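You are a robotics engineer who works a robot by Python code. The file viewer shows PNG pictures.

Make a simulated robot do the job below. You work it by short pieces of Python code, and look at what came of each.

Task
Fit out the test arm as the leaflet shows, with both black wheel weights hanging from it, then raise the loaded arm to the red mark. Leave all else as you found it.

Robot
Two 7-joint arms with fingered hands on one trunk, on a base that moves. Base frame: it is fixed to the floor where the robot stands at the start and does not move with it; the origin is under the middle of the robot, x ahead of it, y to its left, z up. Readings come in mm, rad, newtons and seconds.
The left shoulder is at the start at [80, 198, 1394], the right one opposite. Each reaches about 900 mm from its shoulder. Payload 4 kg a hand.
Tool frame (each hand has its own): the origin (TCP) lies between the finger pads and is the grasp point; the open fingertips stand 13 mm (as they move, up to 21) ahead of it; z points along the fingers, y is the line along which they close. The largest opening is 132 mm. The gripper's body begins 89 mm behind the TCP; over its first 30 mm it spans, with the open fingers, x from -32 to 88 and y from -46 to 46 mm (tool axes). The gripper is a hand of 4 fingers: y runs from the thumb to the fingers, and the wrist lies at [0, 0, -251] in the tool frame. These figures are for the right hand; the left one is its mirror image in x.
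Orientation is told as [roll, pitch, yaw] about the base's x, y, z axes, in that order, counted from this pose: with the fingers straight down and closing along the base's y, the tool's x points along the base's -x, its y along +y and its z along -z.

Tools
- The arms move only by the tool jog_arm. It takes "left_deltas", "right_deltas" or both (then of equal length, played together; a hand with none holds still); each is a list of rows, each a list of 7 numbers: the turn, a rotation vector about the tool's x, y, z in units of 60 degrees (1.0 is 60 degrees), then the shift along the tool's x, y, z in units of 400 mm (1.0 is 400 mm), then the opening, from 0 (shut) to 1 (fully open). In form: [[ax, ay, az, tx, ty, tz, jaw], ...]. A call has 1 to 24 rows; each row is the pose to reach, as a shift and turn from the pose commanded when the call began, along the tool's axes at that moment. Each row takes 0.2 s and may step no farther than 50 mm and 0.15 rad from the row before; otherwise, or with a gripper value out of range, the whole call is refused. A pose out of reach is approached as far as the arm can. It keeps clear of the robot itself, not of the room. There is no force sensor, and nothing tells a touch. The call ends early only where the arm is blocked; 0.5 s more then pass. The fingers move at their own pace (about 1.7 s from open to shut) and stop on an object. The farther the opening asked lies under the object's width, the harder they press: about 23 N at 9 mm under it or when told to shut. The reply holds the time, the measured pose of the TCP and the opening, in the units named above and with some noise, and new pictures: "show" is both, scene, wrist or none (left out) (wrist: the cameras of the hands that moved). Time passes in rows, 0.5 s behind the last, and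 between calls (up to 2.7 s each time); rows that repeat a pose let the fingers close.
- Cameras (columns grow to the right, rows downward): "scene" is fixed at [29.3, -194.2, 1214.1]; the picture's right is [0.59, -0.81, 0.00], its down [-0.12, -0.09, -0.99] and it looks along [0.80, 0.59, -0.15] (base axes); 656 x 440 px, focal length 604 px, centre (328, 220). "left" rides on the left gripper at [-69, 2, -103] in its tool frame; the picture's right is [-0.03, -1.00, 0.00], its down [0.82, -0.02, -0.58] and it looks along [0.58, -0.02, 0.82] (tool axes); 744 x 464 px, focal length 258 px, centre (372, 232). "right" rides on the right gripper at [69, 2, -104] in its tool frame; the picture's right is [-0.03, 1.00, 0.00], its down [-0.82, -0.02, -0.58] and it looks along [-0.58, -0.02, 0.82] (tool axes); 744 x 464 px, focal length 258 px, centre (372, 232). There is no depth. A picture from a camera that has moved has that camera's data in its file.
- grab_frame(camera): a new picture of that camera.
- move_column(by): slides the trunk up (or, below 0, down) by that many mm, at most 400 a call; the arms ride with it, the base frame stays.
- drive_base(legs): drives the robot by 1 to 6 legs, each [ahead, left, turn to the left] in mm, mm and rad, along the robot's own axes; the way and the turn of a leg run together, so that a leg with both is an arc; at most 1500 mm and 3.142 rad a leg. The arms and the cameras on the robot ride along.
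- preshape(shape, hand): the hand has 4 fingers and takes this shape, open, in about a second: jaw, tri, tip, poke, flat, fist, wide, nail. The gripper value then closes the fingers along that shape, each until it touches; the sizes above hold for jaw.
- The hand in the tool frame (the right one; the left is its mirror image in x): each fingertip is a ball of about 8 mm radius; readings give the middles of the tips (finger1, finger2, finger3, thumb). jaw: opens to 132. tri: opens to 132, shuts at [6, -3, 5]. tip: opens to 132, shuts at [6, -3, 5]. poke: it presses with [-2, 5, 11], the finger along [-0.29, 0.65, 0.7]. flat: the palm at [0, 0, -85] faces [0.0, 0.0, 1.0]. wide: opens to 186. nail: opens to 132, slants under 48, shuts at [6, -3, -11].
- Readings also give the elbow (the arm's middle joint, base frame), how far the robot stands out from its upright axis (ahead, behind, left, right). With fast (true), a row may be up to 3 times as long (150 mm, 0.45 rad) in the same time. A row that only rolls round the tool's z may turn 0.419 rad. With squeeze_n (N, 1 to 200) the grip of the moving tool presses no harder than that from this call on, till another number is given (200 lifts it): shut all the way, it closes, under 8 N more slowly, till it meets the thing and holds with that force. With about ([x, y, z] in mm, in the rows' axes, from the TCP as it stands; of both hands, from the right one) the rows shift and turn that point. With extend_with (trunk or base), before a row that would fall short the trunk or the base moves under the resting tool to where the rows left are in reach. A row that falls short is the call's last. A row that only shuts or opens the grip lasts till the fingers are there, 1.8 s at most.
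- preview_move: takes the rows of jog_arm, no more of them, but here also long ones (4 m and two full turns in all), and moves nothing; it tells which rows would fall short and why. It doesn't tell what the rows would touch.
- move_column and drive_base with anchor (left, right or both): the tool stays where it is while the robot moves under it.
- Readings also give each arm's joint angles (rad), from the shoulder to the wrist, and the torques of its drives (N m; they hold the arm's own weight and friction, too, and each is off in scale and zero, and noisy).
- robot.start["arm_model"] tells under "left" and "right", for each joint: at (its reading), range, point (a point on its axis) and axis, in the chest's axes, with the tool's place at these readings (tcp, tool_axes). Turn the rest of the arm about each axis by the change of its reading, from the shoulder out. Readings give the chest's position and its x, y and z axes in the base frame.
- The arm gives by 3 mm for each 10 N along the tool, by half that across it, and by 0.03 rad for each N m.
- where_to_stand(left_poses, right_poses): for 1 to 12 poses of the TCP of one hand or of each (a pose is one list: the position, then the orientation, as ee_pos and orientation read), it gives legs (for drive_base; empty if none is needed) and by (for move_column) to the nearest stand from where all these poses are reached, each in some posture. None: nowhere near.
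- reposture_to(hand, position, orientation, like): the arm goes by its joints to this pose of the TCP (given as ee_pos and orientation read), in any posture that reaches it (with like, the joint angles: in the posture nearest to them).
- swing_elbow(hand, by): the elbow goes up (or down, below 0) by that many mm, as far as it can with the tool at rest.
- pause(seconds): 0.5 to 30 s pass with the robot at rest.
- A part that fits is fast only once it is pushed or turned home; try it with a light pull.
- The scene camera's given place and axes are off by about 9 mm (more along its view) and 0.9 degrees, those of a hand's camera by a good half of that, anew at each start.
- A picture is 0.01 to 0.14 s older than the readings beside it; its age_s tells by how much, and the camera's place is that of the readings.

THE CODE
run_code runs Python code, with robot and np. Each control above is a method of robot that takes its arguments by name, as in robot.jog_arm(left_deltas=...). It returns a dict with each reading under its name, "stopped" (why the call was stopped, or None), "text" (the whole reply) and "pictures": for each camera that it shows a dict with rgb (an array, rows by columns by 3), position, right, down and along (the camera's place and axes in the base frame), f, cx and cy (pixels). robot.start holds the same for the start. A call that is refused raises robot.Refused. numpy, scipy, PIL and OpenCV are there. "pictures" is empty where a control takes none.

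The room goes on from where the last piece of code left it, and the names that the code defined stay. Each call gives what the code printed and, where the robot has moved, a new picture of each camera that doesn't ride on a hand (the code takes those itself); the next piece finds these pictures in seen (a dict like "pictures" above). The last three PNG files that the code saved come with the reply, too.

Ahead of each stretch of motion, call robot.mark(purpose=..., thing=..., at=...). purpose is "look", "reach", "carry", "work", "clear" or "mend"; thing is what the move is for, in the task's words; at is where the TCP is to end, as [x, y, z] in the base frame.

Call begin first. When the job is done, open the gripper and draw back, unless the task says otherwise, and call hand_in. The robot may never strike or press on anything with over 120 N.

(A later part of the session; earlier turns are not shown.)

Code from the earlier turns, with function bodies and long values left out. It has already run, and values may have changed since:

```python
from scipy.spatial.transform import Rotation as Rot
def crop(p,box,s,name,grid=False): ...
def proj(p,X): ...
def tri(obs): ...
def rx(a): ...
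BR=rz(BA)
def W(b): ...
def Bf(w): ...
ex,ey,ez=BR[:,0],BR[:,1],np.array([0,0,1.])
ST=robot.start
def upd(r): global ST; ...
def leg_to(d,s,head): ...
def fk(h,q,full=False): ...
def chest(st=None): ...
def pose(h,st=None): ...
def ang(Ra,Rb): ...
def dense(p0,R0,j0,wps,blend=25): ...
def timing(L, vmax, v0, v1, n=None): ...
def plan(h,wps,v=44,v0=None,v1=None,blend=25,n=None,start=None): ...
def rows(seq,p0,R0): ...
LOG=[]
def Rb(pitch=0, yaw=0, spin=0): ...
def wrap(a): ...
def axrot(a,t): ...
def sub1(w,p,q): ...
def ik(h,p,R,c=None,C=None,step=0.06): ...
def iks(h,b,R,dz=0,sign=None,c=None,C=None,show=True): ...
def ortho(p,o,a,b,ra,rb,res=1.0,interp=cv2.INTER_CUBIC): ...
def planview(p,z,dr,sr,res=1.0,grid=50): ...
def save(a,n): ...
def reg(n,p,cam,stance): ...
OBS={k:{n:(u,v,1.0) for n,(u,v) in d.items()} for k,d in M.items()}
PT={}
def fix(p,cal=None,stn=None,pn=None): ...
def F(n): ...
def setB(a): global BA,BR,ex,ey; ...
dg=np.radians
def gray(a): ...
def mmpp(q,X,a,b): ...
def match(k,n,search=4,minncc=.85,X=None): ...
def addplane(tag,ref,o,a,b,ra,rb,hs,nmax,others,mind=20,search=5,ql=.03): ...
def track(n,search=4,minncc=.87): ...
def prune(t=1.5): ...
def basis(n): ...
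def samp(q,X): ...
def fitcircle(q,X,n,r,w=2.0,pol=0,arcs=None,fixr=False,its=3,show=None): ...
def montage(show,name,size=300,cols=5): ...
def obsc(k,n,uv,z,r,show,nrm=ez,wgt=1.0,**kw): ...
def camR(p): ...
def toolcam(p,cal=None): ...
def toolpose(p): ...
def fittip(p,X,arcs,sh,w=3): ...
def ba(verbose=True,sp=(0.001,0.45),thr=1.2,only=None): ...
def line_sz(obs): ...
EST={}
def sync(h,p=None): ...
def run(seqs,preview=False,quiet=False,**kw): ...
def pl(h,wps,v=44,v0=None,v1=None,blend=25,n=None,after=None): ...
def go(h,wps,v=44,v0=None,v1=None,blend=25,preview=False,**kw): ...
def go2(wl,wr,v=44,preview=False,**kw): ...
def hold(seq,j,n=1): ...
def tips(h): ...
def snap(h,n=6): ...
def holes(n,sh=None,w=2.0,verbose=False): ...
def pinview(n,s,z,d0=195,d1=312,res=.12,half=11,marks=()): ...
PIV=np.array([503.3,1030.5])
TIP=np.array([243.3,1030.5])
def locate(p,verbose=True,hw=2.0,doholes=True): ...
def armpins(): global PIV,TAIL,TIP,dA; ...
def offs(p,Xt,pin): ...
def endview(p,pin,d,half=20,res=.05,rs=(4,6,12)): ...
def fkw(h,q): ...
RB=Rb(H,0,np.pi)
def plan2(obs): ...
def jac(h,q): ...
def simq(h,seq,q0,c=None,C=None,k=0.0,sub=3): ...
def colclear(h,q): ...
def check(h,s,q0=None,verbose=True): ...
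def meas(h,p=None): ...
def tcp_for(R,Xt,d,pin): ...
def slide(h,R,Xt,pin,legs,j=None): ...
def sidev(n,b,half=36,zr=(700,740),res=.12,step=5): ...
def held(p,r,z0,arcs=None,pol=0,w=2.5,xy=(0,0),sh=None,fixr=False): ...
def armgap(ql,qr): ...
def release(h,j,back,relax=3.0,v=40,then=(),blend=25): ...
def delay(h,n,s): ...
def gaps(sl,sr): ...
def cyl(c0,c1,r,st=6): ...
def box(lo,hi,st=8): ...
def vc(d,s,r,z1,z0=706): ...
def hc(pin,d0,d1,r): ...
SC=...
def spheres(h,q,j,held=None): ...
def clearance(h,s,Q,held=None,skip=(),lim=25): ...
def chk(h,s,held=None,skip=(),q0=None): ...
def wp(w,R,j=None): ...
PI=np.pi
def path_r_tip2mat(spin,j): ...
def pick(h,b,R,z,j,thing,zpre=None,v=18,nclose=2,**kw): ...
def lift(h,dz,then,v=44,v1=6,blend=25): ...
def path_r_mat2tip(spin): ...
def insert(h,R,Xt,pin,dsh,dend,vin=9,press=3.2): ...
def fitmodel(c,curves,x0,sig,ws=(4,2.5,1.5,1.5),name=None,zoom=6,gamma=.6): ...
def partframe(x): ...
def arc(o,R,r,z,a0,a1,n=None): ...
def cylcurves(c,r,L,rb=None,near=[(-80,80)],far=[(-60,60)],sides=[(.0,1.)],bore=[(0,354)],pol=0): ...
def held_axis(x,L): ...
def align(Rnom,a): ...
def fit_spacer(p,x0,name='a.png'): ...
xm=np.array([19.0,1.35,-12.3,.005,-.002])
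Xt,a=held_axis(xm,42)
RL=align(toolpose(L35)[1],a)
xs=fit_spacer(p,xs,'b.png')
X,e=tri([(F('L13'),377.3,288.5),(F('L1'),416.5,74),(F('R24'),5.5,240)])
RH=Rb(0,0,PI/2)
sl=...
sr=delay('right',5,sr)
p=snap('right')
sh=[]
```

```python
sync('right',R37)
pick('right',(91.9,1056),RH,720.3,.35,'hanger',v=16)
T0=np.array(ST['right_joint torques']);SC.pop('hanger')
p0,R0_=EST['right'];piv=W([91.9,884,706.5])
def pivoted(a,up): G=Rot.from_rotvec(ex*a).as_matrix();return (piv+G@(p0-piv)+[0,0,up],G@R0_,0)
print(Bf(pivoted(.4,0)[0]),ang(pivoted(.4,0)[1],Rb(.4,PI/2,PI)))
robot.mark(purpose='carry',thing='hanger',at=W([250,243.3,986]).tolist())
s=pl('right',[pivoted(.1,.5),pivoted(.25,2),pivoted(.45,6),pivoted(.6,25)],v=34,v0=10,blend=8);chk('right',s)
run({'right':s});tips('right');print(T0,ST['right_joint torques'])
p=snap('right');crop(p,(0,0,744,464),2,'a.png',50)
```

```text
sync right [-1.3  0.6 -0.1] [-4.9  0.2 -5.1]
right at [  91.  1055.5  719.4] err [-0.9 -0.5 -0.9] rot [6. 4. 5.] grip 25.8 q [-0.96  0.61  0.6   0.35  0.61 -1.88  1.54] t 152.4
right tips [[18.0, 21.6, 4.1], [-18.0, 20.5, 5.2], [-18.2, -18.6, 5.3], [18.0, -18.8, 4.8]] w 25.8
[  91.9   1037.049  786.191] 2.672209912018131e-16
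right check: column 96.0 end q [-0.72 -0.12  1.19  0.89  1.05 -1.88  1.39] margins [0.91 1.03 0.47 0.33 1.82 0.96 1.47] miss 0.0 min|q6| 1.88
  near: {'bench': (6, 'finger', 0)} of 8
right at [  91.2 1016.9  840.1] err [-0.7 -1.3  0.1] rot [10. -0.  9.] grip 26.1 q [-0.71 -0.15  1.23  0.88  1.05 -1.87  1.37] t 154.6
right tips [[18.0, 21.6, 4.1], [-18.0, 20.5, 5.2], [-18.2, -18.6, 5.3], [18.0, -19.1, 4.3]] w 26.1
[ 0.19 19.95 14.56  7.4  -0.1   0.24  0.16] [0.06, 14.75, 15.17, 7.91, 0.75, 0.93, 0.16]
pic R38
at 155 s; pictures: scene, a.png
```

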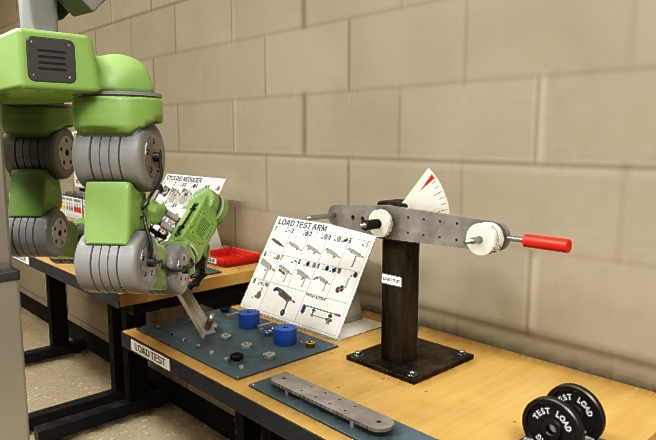

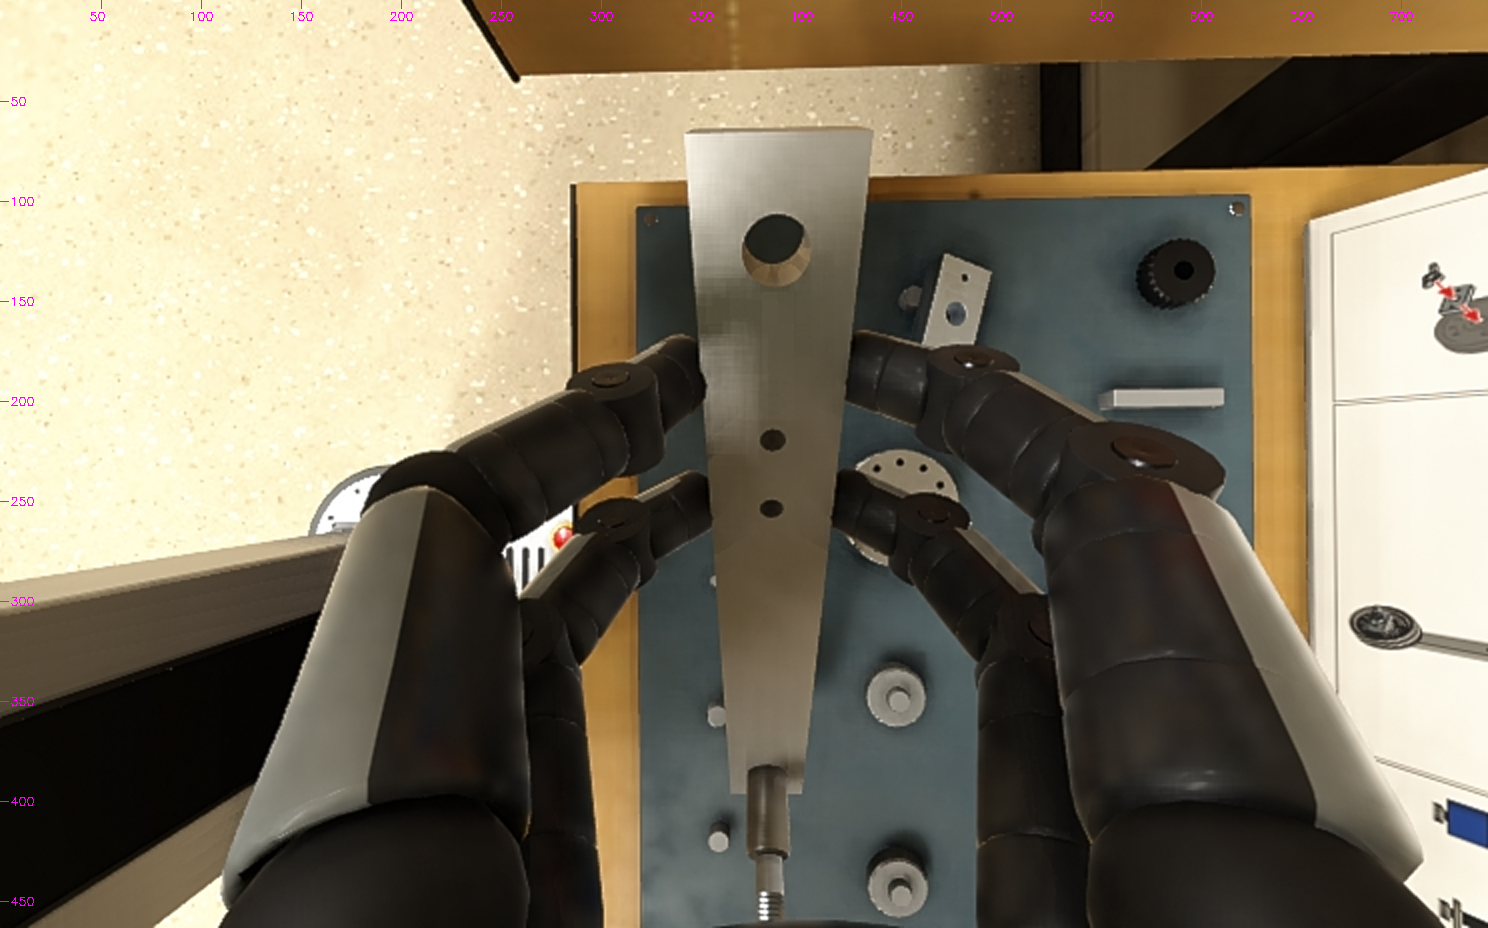

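```python
def seg(o,R,a,b,n=10): return o+np.linspace(a,b,n)@R.T
def hangcurves(x,e0=18.,e1=-218.,w=15.,rh=6.15,far=True):
    o,R=partframe(x);out=[(arc(o,R,rh,0,0,350,36),0),(arc(o+R@[-40,0,0],R,2.75,0,0,330,12),0),(arc(o+R@[-60,0,0],R,2.75,0,0,330,12),0)]
    for sg in(1,-1):
        out+=[(seg(o,R,[e0-2,sg*w,0],[-12,sg*w,0]),0),(seg(o,R,[-85,sg*w,0],[e1+4,sg*w,0],16),0)]
        if far: out.append((seg(o,R,[e1,sg*10,0],[e1,sg*14,0],3),0))
    return out
# dimensions from the lying hanger, in the tool frame of R37
c=toolcam(R37);t,R=toolpose(R37);o=R.T@(PT['hang0']-t);x0=np.r_[o,Rot.from_matrix(R.T@RH).as_rotvec()];print(x0)
y=fitmodel(c,lambda y:hangcurves(x0,e1=y[0],w=y[1],rh=y[2]),[-217,15,6.15],[5,1,.5],name='b.png')
HD=dict(e1=y[0],w=y[1],rh=y[2])
def fit_h(p,x0,name='a.png',ws=(6,3,1.5,1.5)): return fitmodel(toolcam(p),lambda x:hangcurves(x,**HD),x0,[3,3,3,.05,.08,.05],name=name,ws=ws)
xh=fit_h(R38,[44.7,1,-3,0,0,0])
def hang_R(x):
    o,Rp=partframe(x);return RB@Rp.T,o,Rp
RHg,oh,Rp=hang_R(xh);Xt=oh+Rp@[0,0,14]
HH=[(*(oh+Rp@[x,0,8]),16) for x in np.linspace(5,-205,12)]+[(*(oh+Rp@[-200,0,-z]),7) for z in(15,30,42)]
sync('right')
wr=[wp((128,800,1070),Rb(dg(45),dg(85),PI),0),wp((135,560,1070),Rb(dg(48),dg(72),PI),0),wp((90,360,1045),Rb(dg(52),dg(55),PI),0),wp((10,255,1005),Rb(dg(70),dg(35),PI),0),(tcp_for(RHg,Xt,180,TIP+[15,-3]),RHg,0),(tcp_for(RHg,Xt,189,TIP),RHg,0)]
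s=pl('right',wr,v=42,v1=6);Q=chk('right',s,HH);print([round(armgap(np.array(ST['left_joint angles']),q)) for q in Q][:5]);run({'right':s},preview=True)
```

```text
[49.83   0.91  55.365 -0.     0.005 -0.005]
fit [-219.272   15.132    6.1  ] sd [0.364 0.052 0.043] med 0.13 n 118
fit [44.368  1.345 -2.643  0.002  0.013  0.01 ] sd [0.067 0.035 0.195 0.011 0.001 0.001] med 0.14 n 118
sync right [-0.7 -1.3  0.1] [10.2 -0.4  8.5]
right check: column 24.0 end q [ 1.07 -0.36  1.17  1.05  1.77 -1.31  0.7 ] margins [0.79 0.7  0.24 0.85 0.98 0.62 1.65] miss 0.0 min|q6| 1.31
  near: {'tailPin': (13, 'cam', 9), 'pivPin': (20, 'cam', 12), 'tipPin': (0, 'held', 24)} of 25
[257, 273, 297, 328, 361]
25 rows: every row is in reach
at 155 s; pictures: scene, b.png, a.png
```

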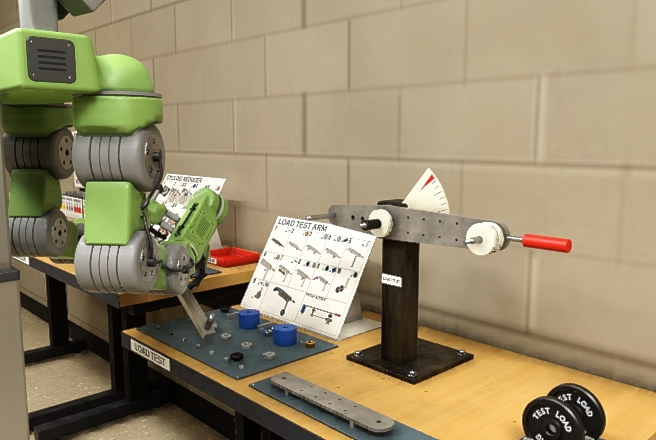

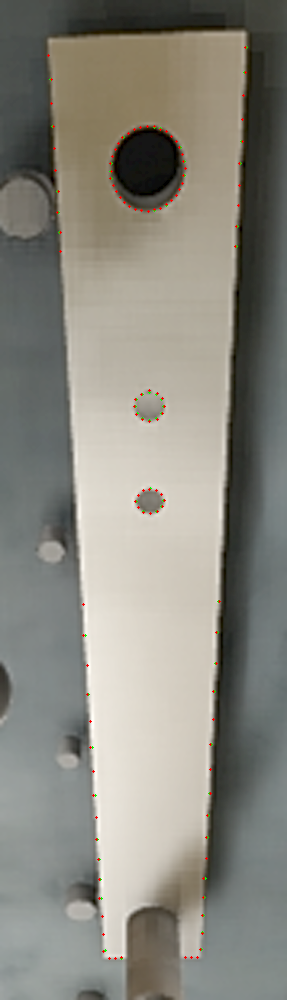

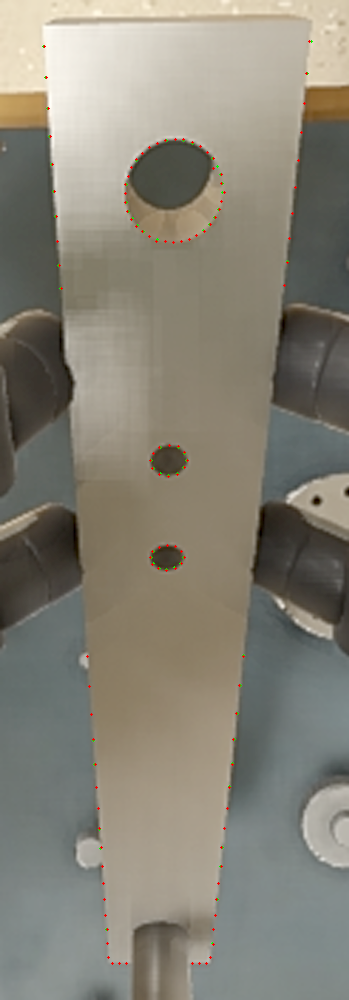

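```python
wr=[wp((122,800,1070),Rb(dg(45),dg(88),PI),0),wp((125,560,1065),Rb(dg(46),dg(78),PI),0),wp((85,355,1040),Rb(dg(50),dg(58),PI),0),wp((5,255,1005),Rb(dg(70),dg(37),PI),0),(tcp_for(RHg,Xt,180,TIP+[15,-3]),RHg,0),(tcp_for(RHg,Xt,189,TIP),RHg,0)]
s=pl('right',wr,v=42,v1=6);Q=chk('right',s,HH)
run({'right':s});tips('right')
p=snap('right',10);locate(p);armpins();xh=fit_h(p,xh,'b.png',ws=(4,2,1.5,1.5));RHg,oh,Rp=hang_R(xh);Xt=oh+Rp@[0,0,14]
offs(p,Xt,TIP);print('part axes',BR.T@toolpose(p)[1]@Rp);crop(p,(0,0,744,464),2,'a.png',50)
```

```text
right check: column 15.0 end q [ 1.07 -0.36  1.19  1.04  1.78 -1.31  0.69] margins [0.79 0.64 0.2  0.84 0.94 0.53 1.65] miss 0.0 min|q6| 1.31
  near: {'tipPin': (0, 'held', 25)} of 26
right at [188.  243.7 988.9] err [-1.  -0.5  2.9] rot [-4.  5. -3.] grip 26.3 q [ 1.08 -0.4   1.25  1.01  1.77 -1.32  0.7 ] t 161.5
right tips [[18.0, 21.6, 4.1], [-18.0, 20.5, 5.2], [-18.2, -18.6, 5.3], [17.9, -18.3, 3.9]] w 26.3
pic R39
R39 tracked 36 holes 8 med 0.06 max 0.21 pn [ 0.1 -0.4 -0.5] [-0.2  0.1  0.5] []
PIV [ 503.27 1030.33] TIP [ 243.27 1030.36] TAIL [ 663.27 1030.31] d 303.2 tilt -0.0001 dslope 0.0022
fit [44.233  1.82  -1.954  0.013  0.006  0.016] sd [0.082 0.04  0.223 0.012 0.001 0.001] med 0.25 n 118
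part at [ 201.09  243.17 1033.56] off pin (s,z) [-0.09  3.2 ] axis [ 1.    -0.006 -0.017]
part axes [[ 0.011  0.008  1.   ]
 [-0.002 -1.     0.008]
 [ 1.    -0.003 -0.011]]
at 162 s; pictures: scene, b.png, a.png
```

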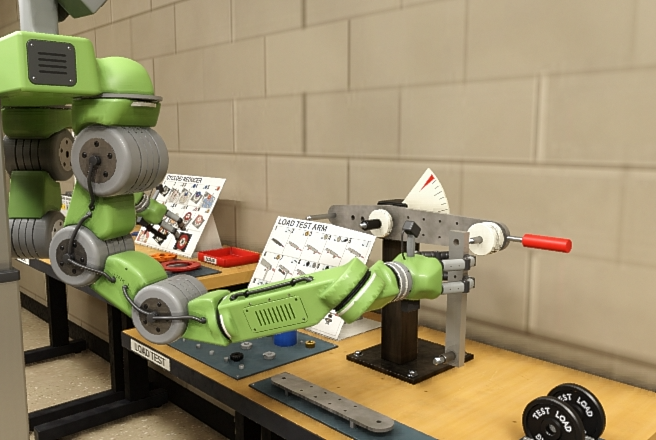

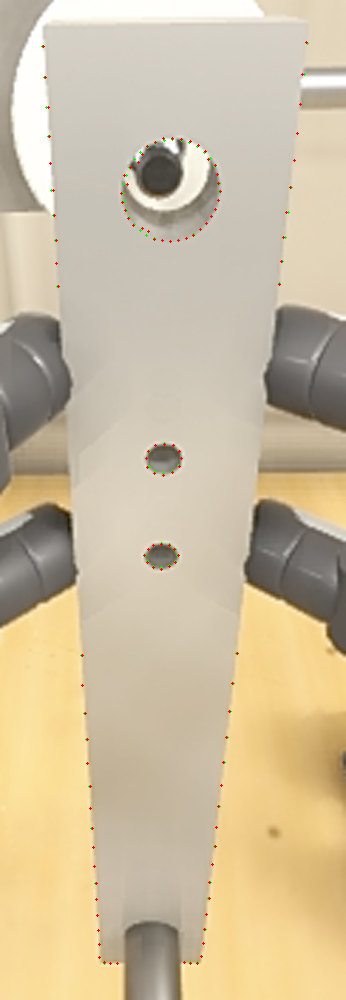

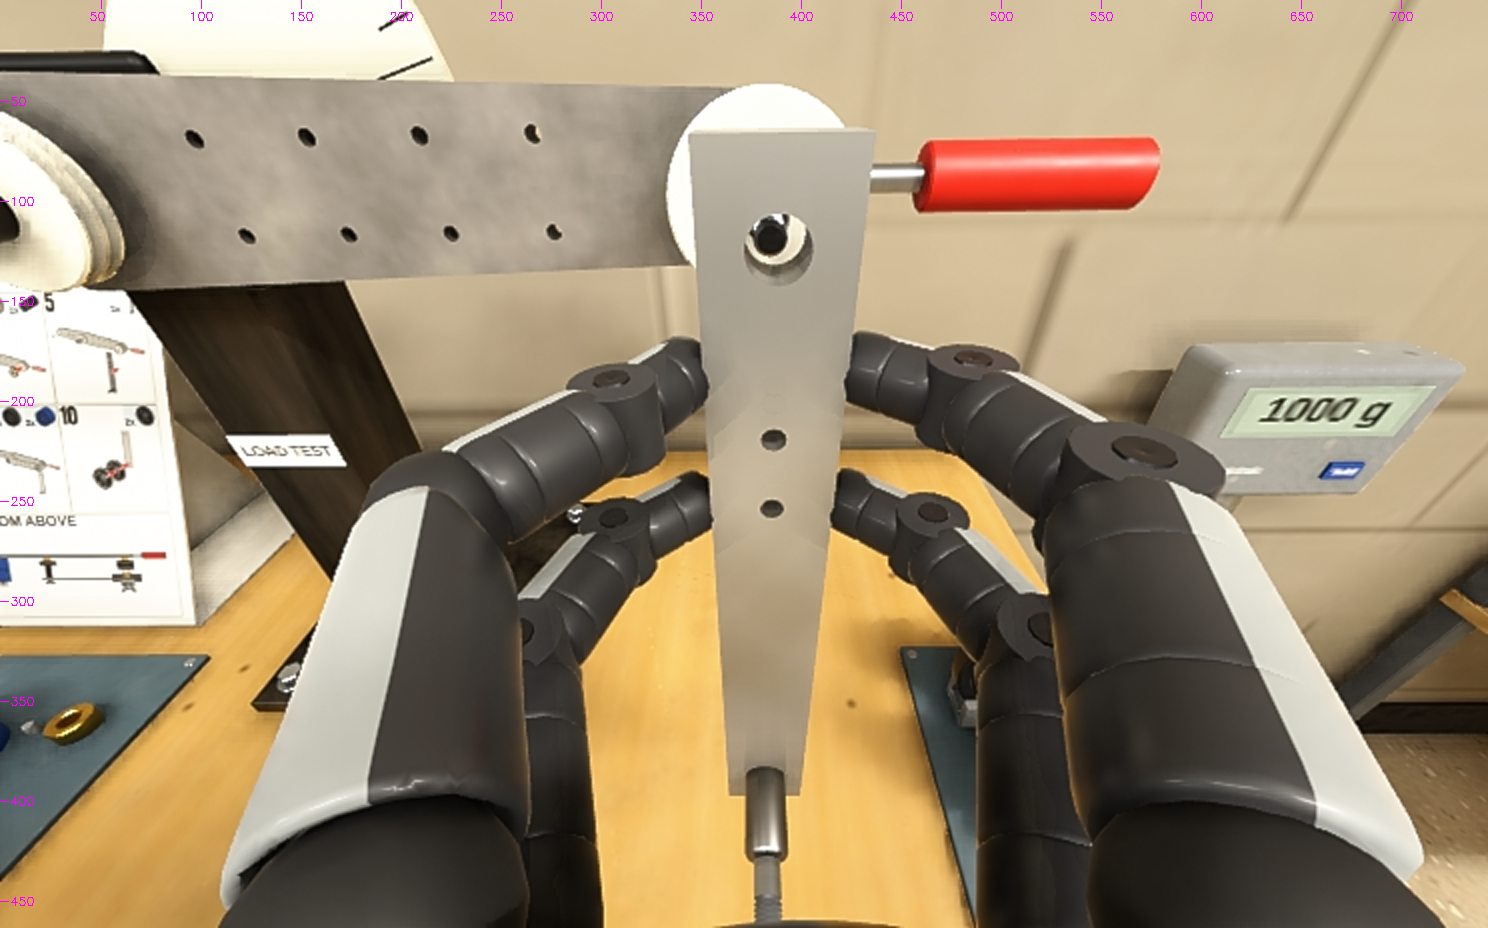

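```python
def hang2(x):
    o,R=partframe(x);return hangcurves(x,**HD)+[(arc(o,R,HD['rh'],x[6],115,245,14),0)]
def fit_h(p,x0,name='a.png',ws=(2,1.5,1.5)): return fitmodel(toolcam(p),hang2,x0,[3,3,3,.03,.08,.05,2],name=name,ws=ws)
xh=fit_h(R39,np.r_[xh[:6],16],'b.png');xh38=fit_h(R38,np.r_[44.37,1.35,-2.6,0,.013,.01,16],'c.png')
RHg,oh,Rp=hang_R(xh[:6]);Xt=oh+Rp@[0,0,14];sync('right',R39)
s=slide('right',RHg,Xt,TIP,[(194,5,5,4),(214,8,5,3)]);run({'right':s})
p=snap('right',10);locate(p);armpins();xh=fit_h(p,xh,'b.png');RHg,oh,Rp=hang_R(xh[:6]);Xt=oh+Rp@[0,0,14]
offs(p,Xt,TIP);offs(p,oh,TIP);print('part axes',BR.T@toolpose(p)[1]@Rp);save(endview(p,TIP,211.3,14,.035,(3.1,6.1)),'a.png')
```

```text
fit [44.236  1.814 -1.947  0.006  0.006  0.016 15.353] sd [0.08  0.038 0.217 0.006 0.001 0.001 0.339] med 0.24 n 132
fit [44.382  1.349 -2.614 -0.     0.012  0.01  15.896] sd [0.067 0.035 0.192 0.005 0.001 0.    0.31 ] med 0.13 n 132
sync right [-0.7  0.1  3.4] [-3.7  4.4 -4.1]
right at [213.3 245.3 986.7] err [-0.7  1.   0.6] rot [ 2.  1. -1.] grip 26.3 q [ 1.02 -0.34  1.22  0.98  1.74 -1.24  0.66] t 163.9
pic R40
R40 tracked 23 holes 8 med 0.06 max 0.33 pn [ 0.6 -1.8  0.5] [ 0.6 -0.1  0.8] []
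PIV [ 503.25 1030.28] TIP [ 243.25 1030.31] TAIL [ 663.25 1030.27] d 303.18 tilt -0.0001 dslope 0.0025
fit [44.252  1.782 -1.905  0.009  0.006  0.017 15.675] sd [0.074 0.037 0.214 0.006 0.001 0.    0.408] med 0.20 n 132
part at [ 225.88  244.21 1031.72] off pin (s,z) [0.96 1.41] axis [ 1.    -0.006 -0.006]
part at [ 211.88  244.17 1031.72] off pin (s,z) [0.92 1.41] axis [ 1.    -0.006 -0.006]
part axes [[ 0.     0.003  1.   ]
 [-0.004 -1.     0.003]
 [ 1.    -0.004 -0.   ]]
at 164 s; pictures: scene, c.png, b.png, a.png
```

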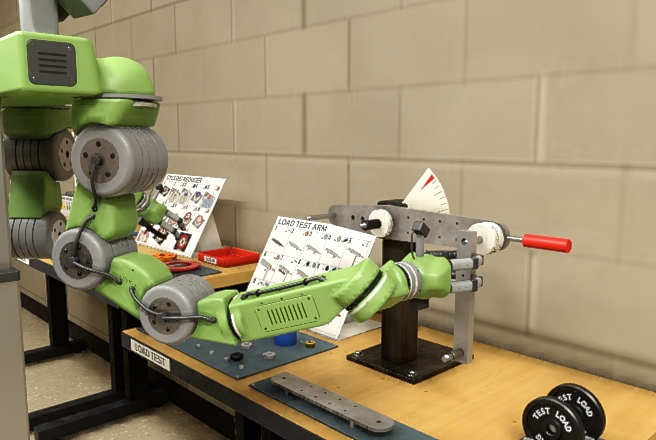

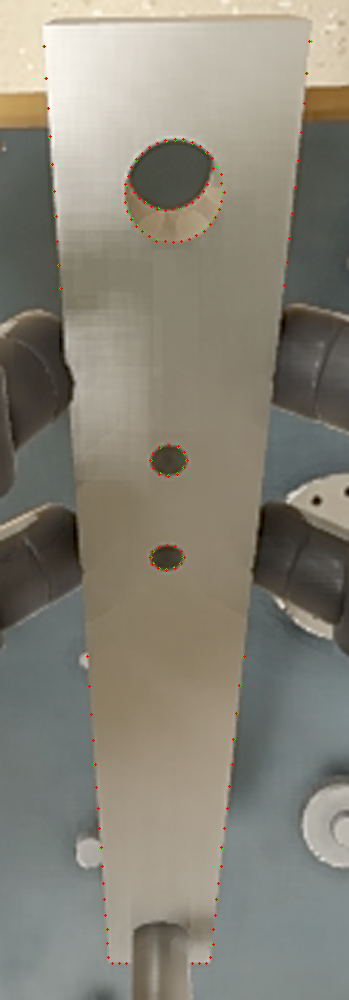

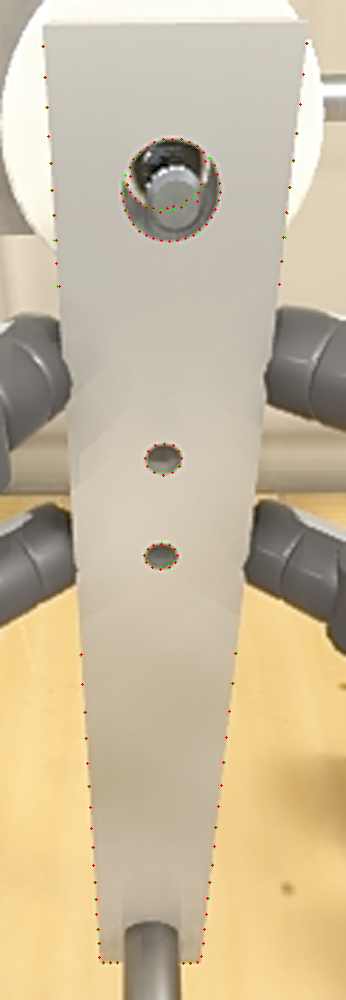

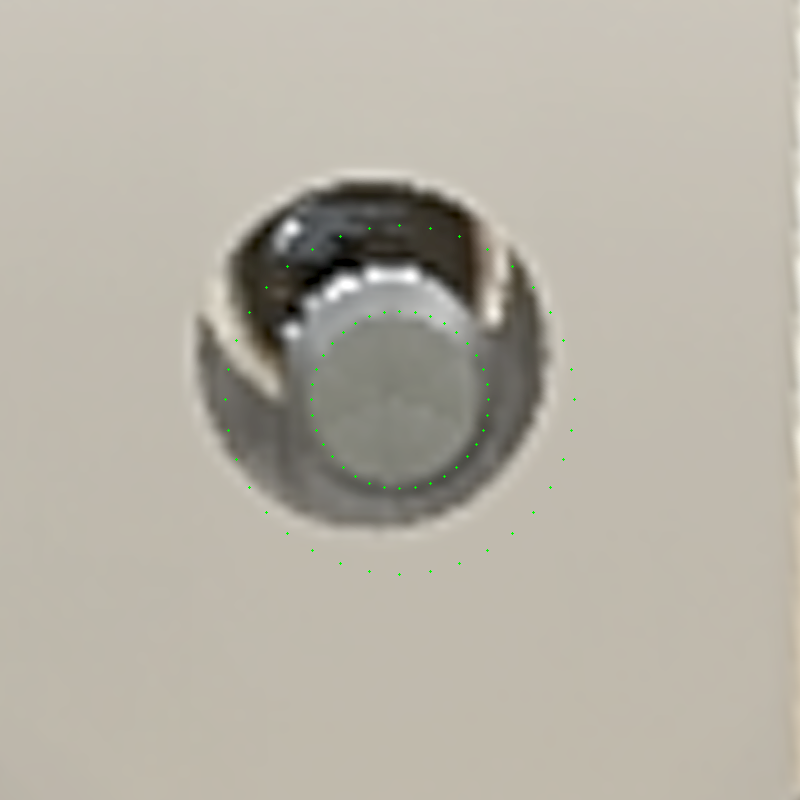

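```python
sync('right',R40);TIPc=TIP+[.2,0]
s=slide('right',RHg,Xt,TIPc,[(216,2,2,2),(218,1.5,1.5,1.5)]);run({'right':s})
p=snap('right',10);locate(p);xh=fit_h(p,xh,None);_,oh,Rp=hang_R(xh[:6]);Xt=oh+Rp@[0,0,14]
b=offs(p,Xt,TIPc);print('part axes',BR.T@toolpose(p)[1]@Rp)
e=b[1:]-TIPc
if np.linalg.norm(e)<.7:
    sync('right',p)
    run({'right':slide('right',RHg,Xt,TIPc,[(228,2.5,2,2.5)])});tips('right')
    p=snap('right',10);locate(p);xh=fit_h(p,xh,None);_,oh,Rp=hang_R(xh[:6]);offs(p,oh+Rp@[0,0,16],TIPc);print(ST['right_joint torques'])
save(endview(p,TIP,Bf(toolpose(p)[0])[0]-1.9,14,.035,(4,6.1)),'a.png')
```

```text
sync right [-0.5  1.   1.3] [ 3.2  0.3 -0.3]
right at [218.1 242.8 985.2] err [ 0.1 -1.6 -0.8] rot [-3. -6.  3.] grip 26.3 q [ 1.02 -0.32  1.21  0.97  1.74 -1.23  0.65] t 165.2
pic R41
R41 tracked 18 holes 8 med 0.08 max 0.24 pn [ 0.9  0.9 -0.2] [-0.4  1.   1.2] []
fit [44.336  1.739 -2.011  0.016  0.007  0.016 11.381] sd [0.076 0.037 0.218 0.009 0.001 0.001 0.449] med 0.25 n 132
part at [ 229.41  242.57 1029.96] off pin (s,z) [-0.88 -0.36] axis [ 1.    -0.006 -0.001]
part axes [[-0.006  0.011  1.   ]
 [ 0.002 -1.     0.011]
 [ 1.     0.002  0.006]]
at 165 s; pictures: scene, a.png
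```

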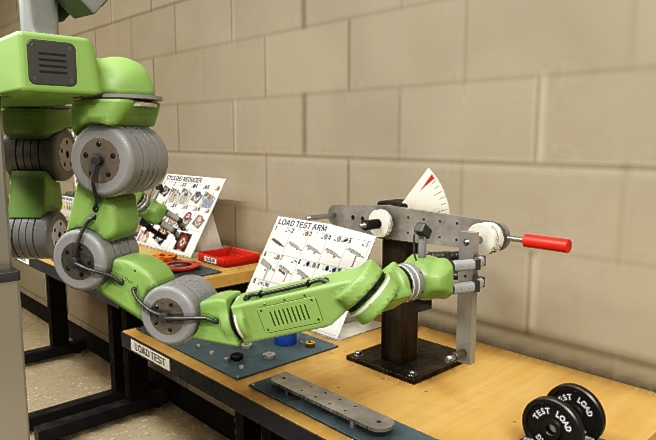

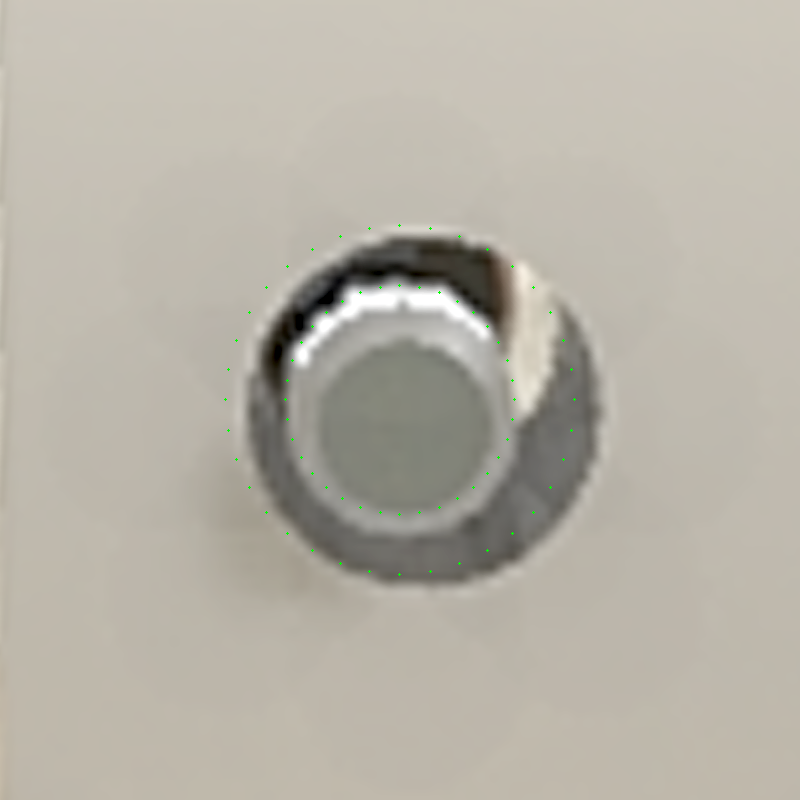

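```python
p0,R=EST['right'];RHg=R
s=pl('right',[(p0+10*ex+.55*ey+.2*ez,R,0)],v=2.2,v0=2,v1=2);run({'right':s});tips('right')
p=snap('right',10);locate(p);xh=fit_h(p,xh,None);_,oh,Rp=hang_R(xh[:6]);offs(p,oh+Rp@[0,0,16],TIPc);print(ST['right_joint torques'],LOG[-2]['right_joint torques'])
save(endview(p,TIP,Bf(toolpose(p)[0])[0]-1.9,14,.035,(4,6.1)),'a.png')
```

```text
right at [227.8 245.4 985.5] err [-0.2  0.3 -0.7] rot [-2. -5.  3.] grip 26.3 q [ 0.99 -0.3   1.2   0.96  1.73 -1.21  0.64] t 166.7
right tips [[18.0, 21.6, 4.1], [-18.0, 20.5, 5.2], [-18.2, -18.6, 5.3], [17.9, -18.3, 3.9]] w 26.3
pic R42
R42 tracked 14 holes 8 med 0.06 max 0.14 pn [-0.1  0.3  0.1] [-0.7 -1.   0. ] []
fit [44.335  1.936 -2.241 -0.009  0.011  0.019 12.586] sd [0.078 0.037 0.213 0.009 0.001 0.001 0.589] med 0.25 n 132
part at [ 241.18  243.44 1030.16] off pin (s,z) [-0.01 -0.15] axis [ 1.    -0.006 -0.002]
[-0.92, 13.09, 15.4, 8.7, 1.43, 1.13, 0.22] [-0.58, 12.14, 15.13, 9.0, 1.54, 1.3, 0.19]
at 167 s; pictures: scene, a.png
```

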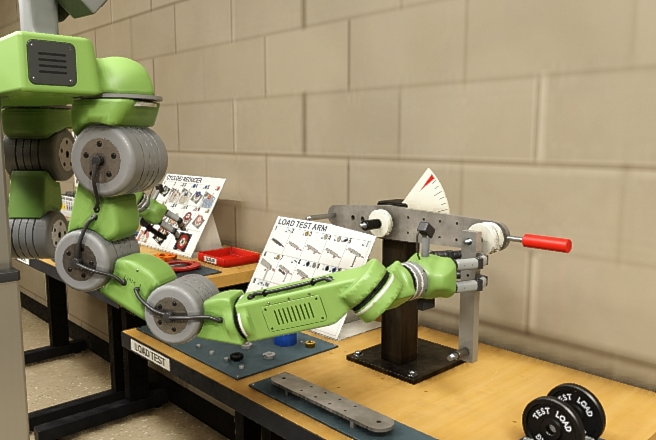

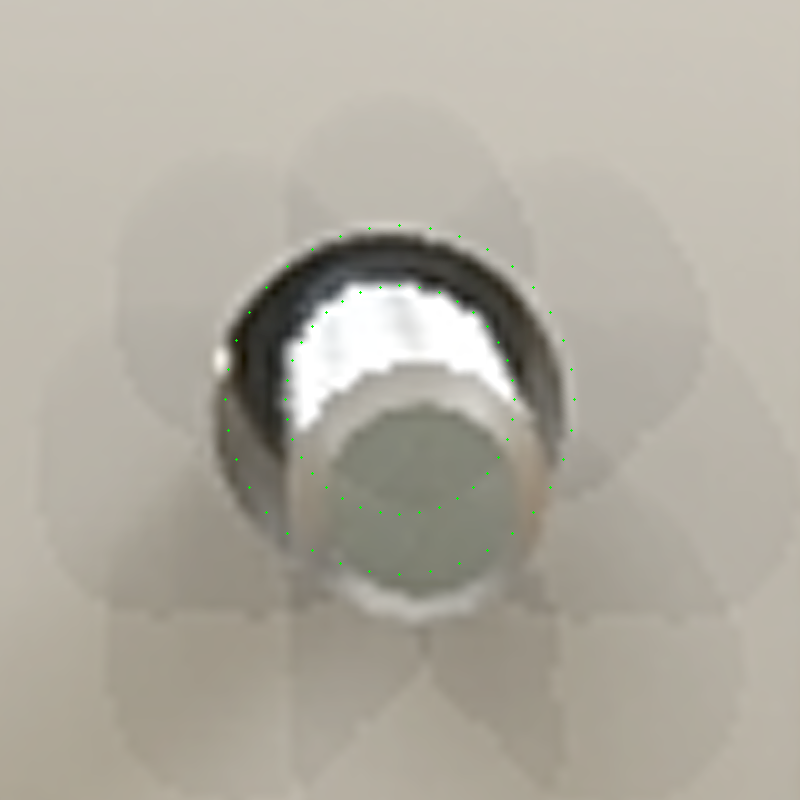

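```python
p0,R=EST['right']
s=pl('right',[(p0+19*ex,R,0)],v=5,v0=3,v1=4);s=pl('right',[(p0+24.7*ex,R,0)],v=3,v0=3,v1=2,after=s);run({'right':s});tips('right')
p=snap('right',10);locate(p);armpins();xh=fit_h(p,xh,None);_,oh,Rp=hang_R(xh[:6]);offs(p,oh+Rp@[0,0,16],TIPc);print(ST['right_joint torques']);print('part axes',BR.T@toolpose(p)[1]@Rp)
crop(p,(0,0,744,464),2,'a.png',50)
```

```text
right at [249.5 244.5 985.8] err [-3.2 -0.5 -0.4] rot [-2. -6.  2.] grip 26.4 q [ 0.95 -0.24  1.17  0.91  1.7  -1.15  0.62] t 168.5
right tips [[18.0, 21.6, 4.1], [-18.0, 20.5, 5.2], [-18.2, -18.6, 5.3], [17.9, -18.3, 3.9]] w 26.4
pic R43
R43 tracked 9 holes 7 med 0.08 max 0.17 pn [-0.2 -0.4 -0.7] [ 0.7 -0.2 -1.2] []
PIV [ 503.25 1030.28] TIP [ 243.25 1030.33] TAIL [ 663.25 1030.25] d 303.16 tilt -0.0002 dslope 0.0028
fit [44.386  1.694 -3.122  0.014  0.019  0.016 13.511] sd [0.072 0.042 0.203 0.01  0.001 0.001 0.658] med 0.23 n 125
part at [ 262.65  243.54 1030.49] off pin (s,z) [0.09 0.18] axis [ 1.    -0.007  0.   ]
[-2.23, 14.65, 15.42, 8.27, 1.24, 1.31, 0.21]
part axes [[-0.019  0.007  1.   ]
 [ 0.003 -1.     0.007]
 [ 1.     0.004  0.019]]
at 169 s; pictures: scene, a.png
```

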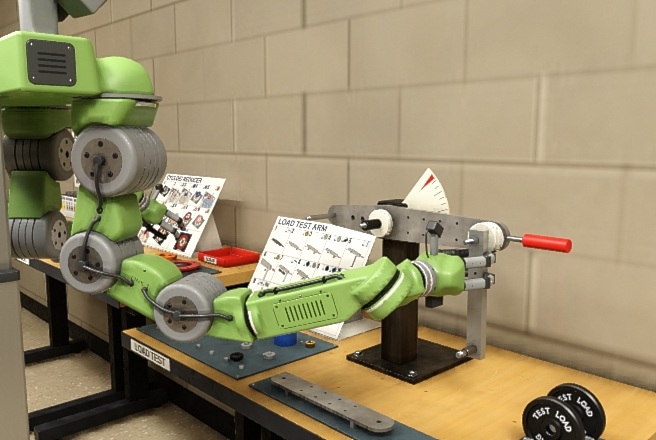

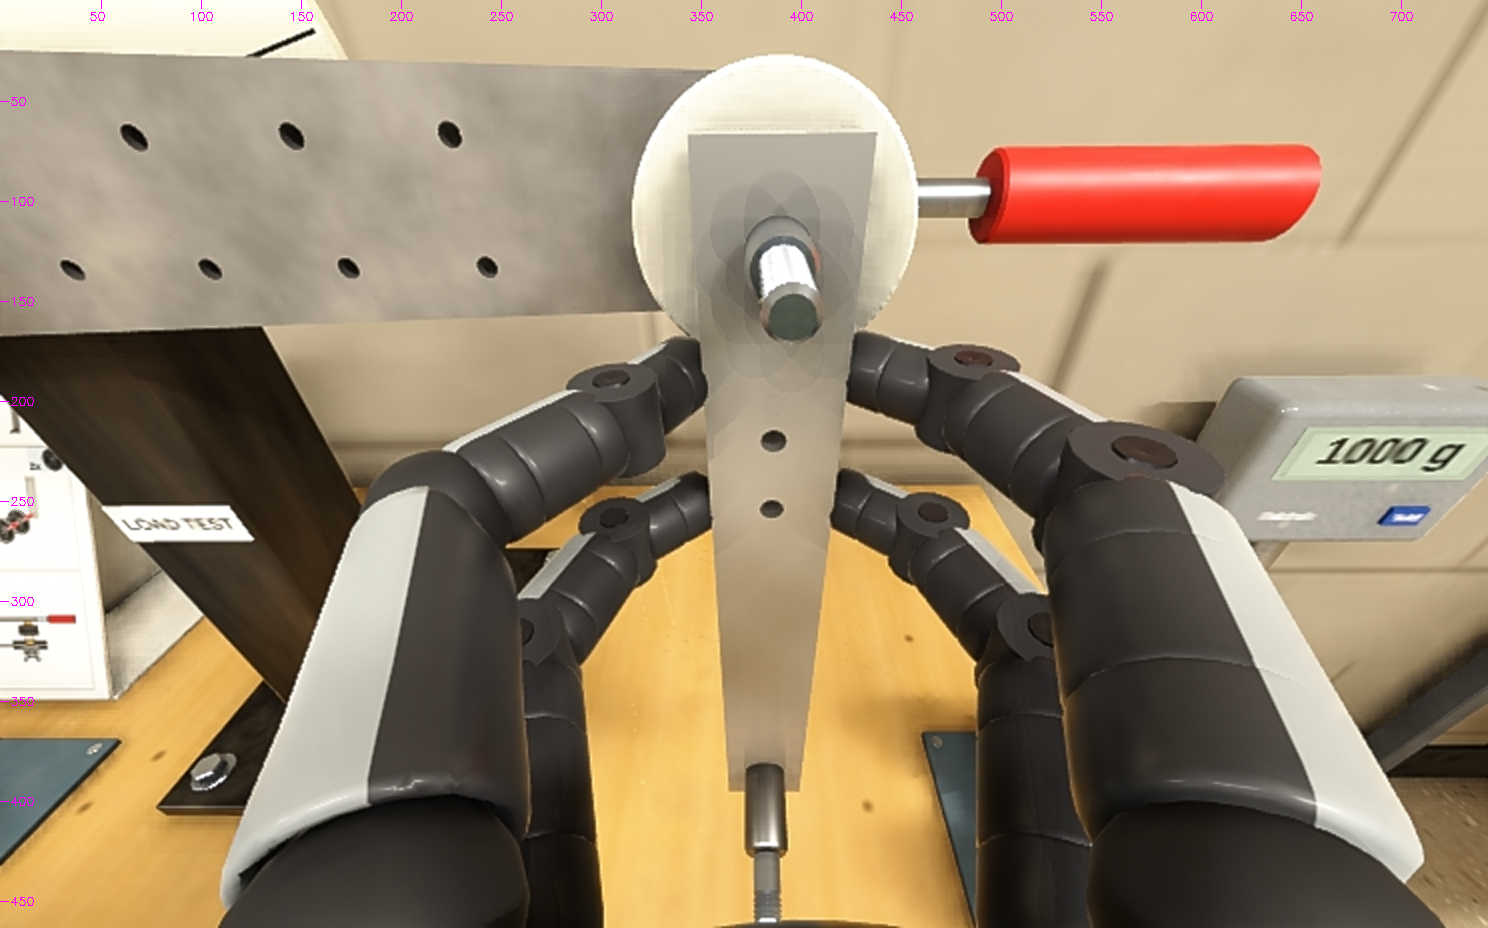

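```python
SC['tipPin']=np.vstack([hc(TIP,211,303,6),hc(TIP,263,291,29)]);SC['hangerOn']=np.vstack([box([247,228,811],[263,258.5,1048.5],6),hc([243.3,830.3],199,247,7)])
X,e=tri([(F('L8'),390.3,368),(F('R2'),621.5,124.5),(F('R16'),43.5,384.5)]);print('post',Bf(X),e);SC['post2']=vc(*Bf(X)[:2],4,Bf(X)[2]+1)
b2=Bf(PT['bush2']);AL=dg(17);RK=Rb(-AL,PI/2,PI);print(BR.T@RK)
def tK(z,ds=0): return W([b2[0],b2[1]+ds,z])-RK@[18,0,5]
s=release('right',.37,64,relax=2.8,v=44,then=[wp((35,270,1020),Rb(dg(38),dg(10),PI),.3),wp((118,400,1040),Rb(dg(4),dg(35),PI),.3),wp((128,660,1045),Rb(dg(-5),dg(70),PI),.28),(tK(790,20)-ex*55,RK,.26),(tK(758,6),RK,.26)])
Q=chk('right',s);print(Bf(tK(714.6)))
s2=pl('right',[(tK(714.6),RK,.26)],v=15,after=s[-1:]);chk('right',s2,q0=Q[-1,:7],skip=('bush2',));run({'right':s},preview=True)
```

```text
post [268.054 741.437 712.799] [array([-0.4, -0.5]), array([-1. , -0.7]), array([-1.1, -0.2])]
[[ 0.     1.    -0.   ]
 [ 0.956 -0.    -0.292]
 [-0.292 -0.    -0.956]]
right check: column 7.0 end q [-0.36  0.43  0.79  0.5   0.54 -2.28  1.12] margins [0.8  0.58 0.06 0.46 1.13 0.32 1.5 ] miss 0.0 min|q6| 1.14
  near: {'tipPin': (6, 'finger', 1), 'hangerOn': (7, 'finger', 0), 'tailPin': (13, 'wrist', 22), 'blue2': (23, 'finger', 27)} of 28
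[270.074 696.495 724.644]
right check: column 137.0 end q [-0.35  0.44  0.68  0.52  0.46 -2.14  1.05] margins [1.5  1.58 0.87 0.46 2.32 0.58 1.88] miss 0.0 min|q6| 2.14
  near: {'blue2': (17, 'finger', 5), 'bench': (1, 'finger', 5)} of 6
28 rows: every row is in reach
at 169 s; pictures: scene
```

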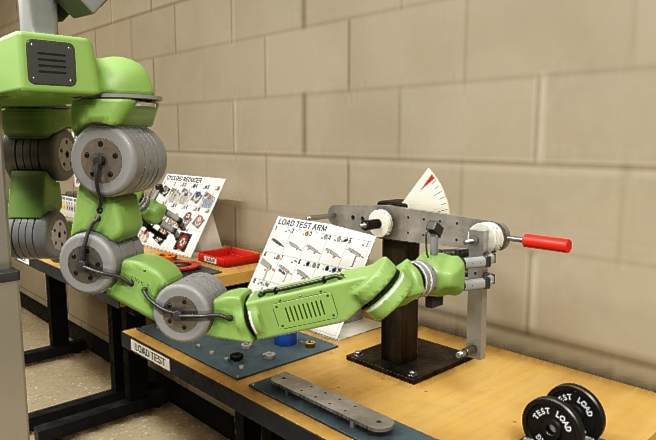

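```python
s=release('right',.37,64,relax=2.8,v=44,then=[wp((45,255,1010),Rb(dg(33),dg(15),PI),.3),wp((140,390,1012),Rb(dg(3),dg(35),PI),.3),wp((135,690,1020),Rb(dg(-5),dg(70),PI),.28),(tK(780,25)-ex*65,RK,.26),(tK(755,6),RK,.26)])
Q=chk('right',s)
robot.mark(purpose='reach',thing='brass bush',at=tK(714.6).tolist())
run({'right':s})
p=snap('right');sh=[]
obsc('bush2',p['name'],proj(F(p['name']),PT['bush2']),718,11.7,sh,pol=-1,arcs=[(0,180)],w=3);obsc('bush2i',p['name'],proj(F(p['name']),PT['bush2']),718,6.6,sh,pol=1,w=3);del OBS['bush2i']
locate(p,doholes=False);montage(sh,'b.png');crop(p,(0,0,744,464),2,'a.png',50);print(Bf(PT['bush2']))
```

```text
right check: column 18.0 end q [-0.36  0.42  0.83  0.44  0.51 -2.24  1.1 ] margins [0.8  0.64 0.11 0.4  1.13 0.41 1.52] miss 0.0 min|q6| 1.14
  near: {'tipPin': (6, 'finger', 1), 'hangerOn': (-3, 'finger', 11), 'pivPin': (24, 'wrist', 18), 'tailPin': (20, 'wrist', 23), 'blue2': (22, 'finger', 27)} of 29
right at [269.5 700.8 762.2] err [-0.6 -1.7 -2.8] rot [-8. -3.  2.] grip 34.4 q [-0.36  0.38  0.94  0.33  0.47 -2.18  1.07] t 176.1
pic R44
bush2 R44 [270.4 713.6 718. ] r 11.44 e 0.08
bush2i R44 [270.2 714.  718. ] r 6.38 e 0.11
R44 tracked 2 holes 0 med 0.18 max 0.35 pn [-0.6  0.  -0.1] [-0.1 -0.5  0.5] []
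[270.305 712.337 717.768]
at 176 s; pictures: scene, b.png, a.png
```

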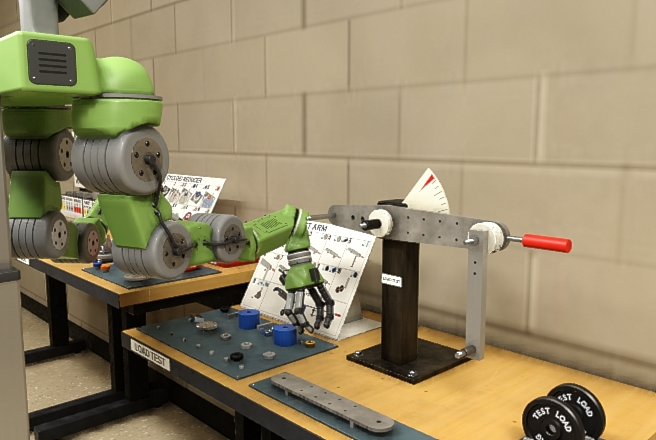

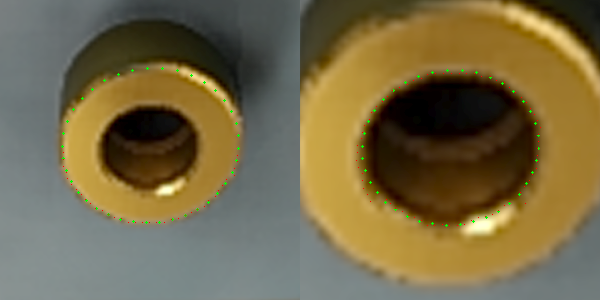

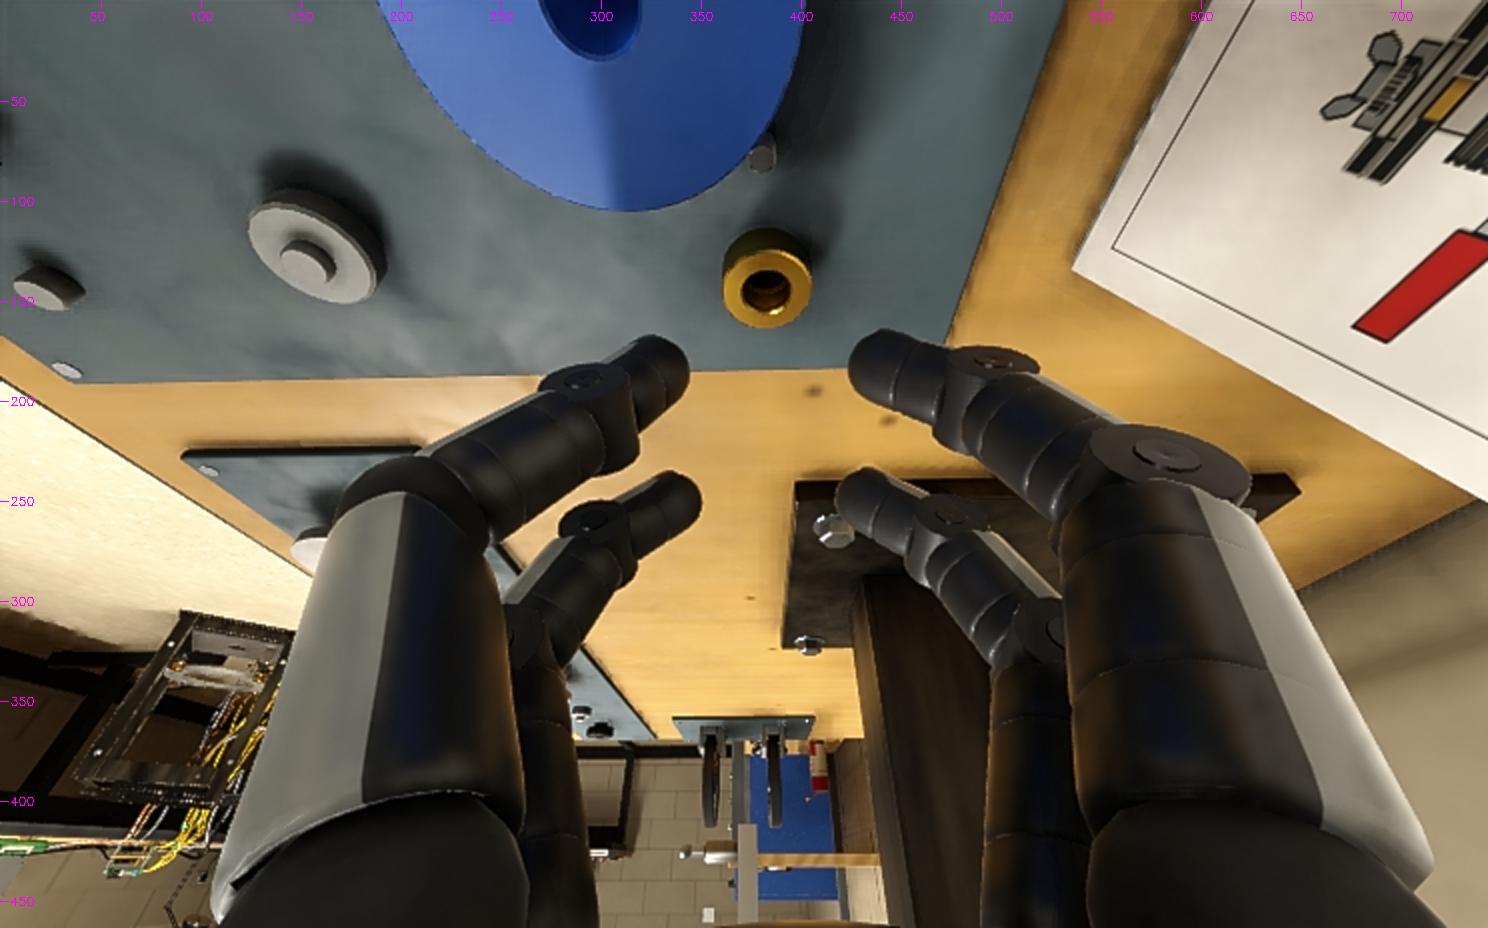

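```python
def safe(h,s,held=None,skip=(),q0=None,need=5,col=8):
    cl,Q=check(h,s,q0);best=clearance(h,s,Q,held,skip)
    bad={k:v for k,v in best.items() if v[0]<need and k not in skip}
    if bad or cl<col or Q[:,7].max()>3: raise RuntimeError(f'not run: {bad} column {cl:.0f} miss {Q[:,7].max():.1f}')
    return Q
sync('right',R44);b2=Bf(PT['bush2'])
s=pl('right',[(tK(735,1),RK,.26),(tK(714.6),RK,.26)],v=14,v1=3,blend=5);safe('right',s,skip=('bush2','bench'));run({'right':s})
p=snap('right');sh=[]
obsc('bush2',p['name'],proj(F(p['name']),PT['bush2']),717.8,11.4,sh,pol=-1,arcs=[(0,180)],w=3)
locate(p,doholes=False);t,R=toolpose(p);print('pinch point',Bf(t+R@[18,0,5]),'bush',Bf(PT['bush2']));crop(p,(290,110,480,260),6,'a.png',20)
```

```text
sync right [-0.5 -2.6 -3. ] [-8.8 -3.7  2.4]
right check: column 134.0 end q [-0.35  0.42  0.81  0.34  0.41 -2.06  1.01] margins [1.51 1.56 0.75 0.3  2.4  0.71 1.95] miss 0.0 min|q6| 2.06
  near: {'blue2': (17, 'finger', 4), 'bench': (1, 'finger', 4)} of 5
right at [271.  696.9 725.6] err [0.7 0.3 0.9] rot [ 5. -3.  2.] grip 34.4 q [-0.35  0.4   0.84  0.35  0.42 -2.06  1.01] t 177.6
pic R45
bush2 R45 [270.5 712.  717.8] r 11.52 e 0.04
R45 tracked 1 holes 0 med 0.10 max 0.11 pn [-0.1  0.1 -0.1] [-0.1  0.2 -0. ] []
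pinch point [270.843 712.653 715.422] bush [270.31  712.306 717.851]
at 178 s; pictures: scene, a.png
```

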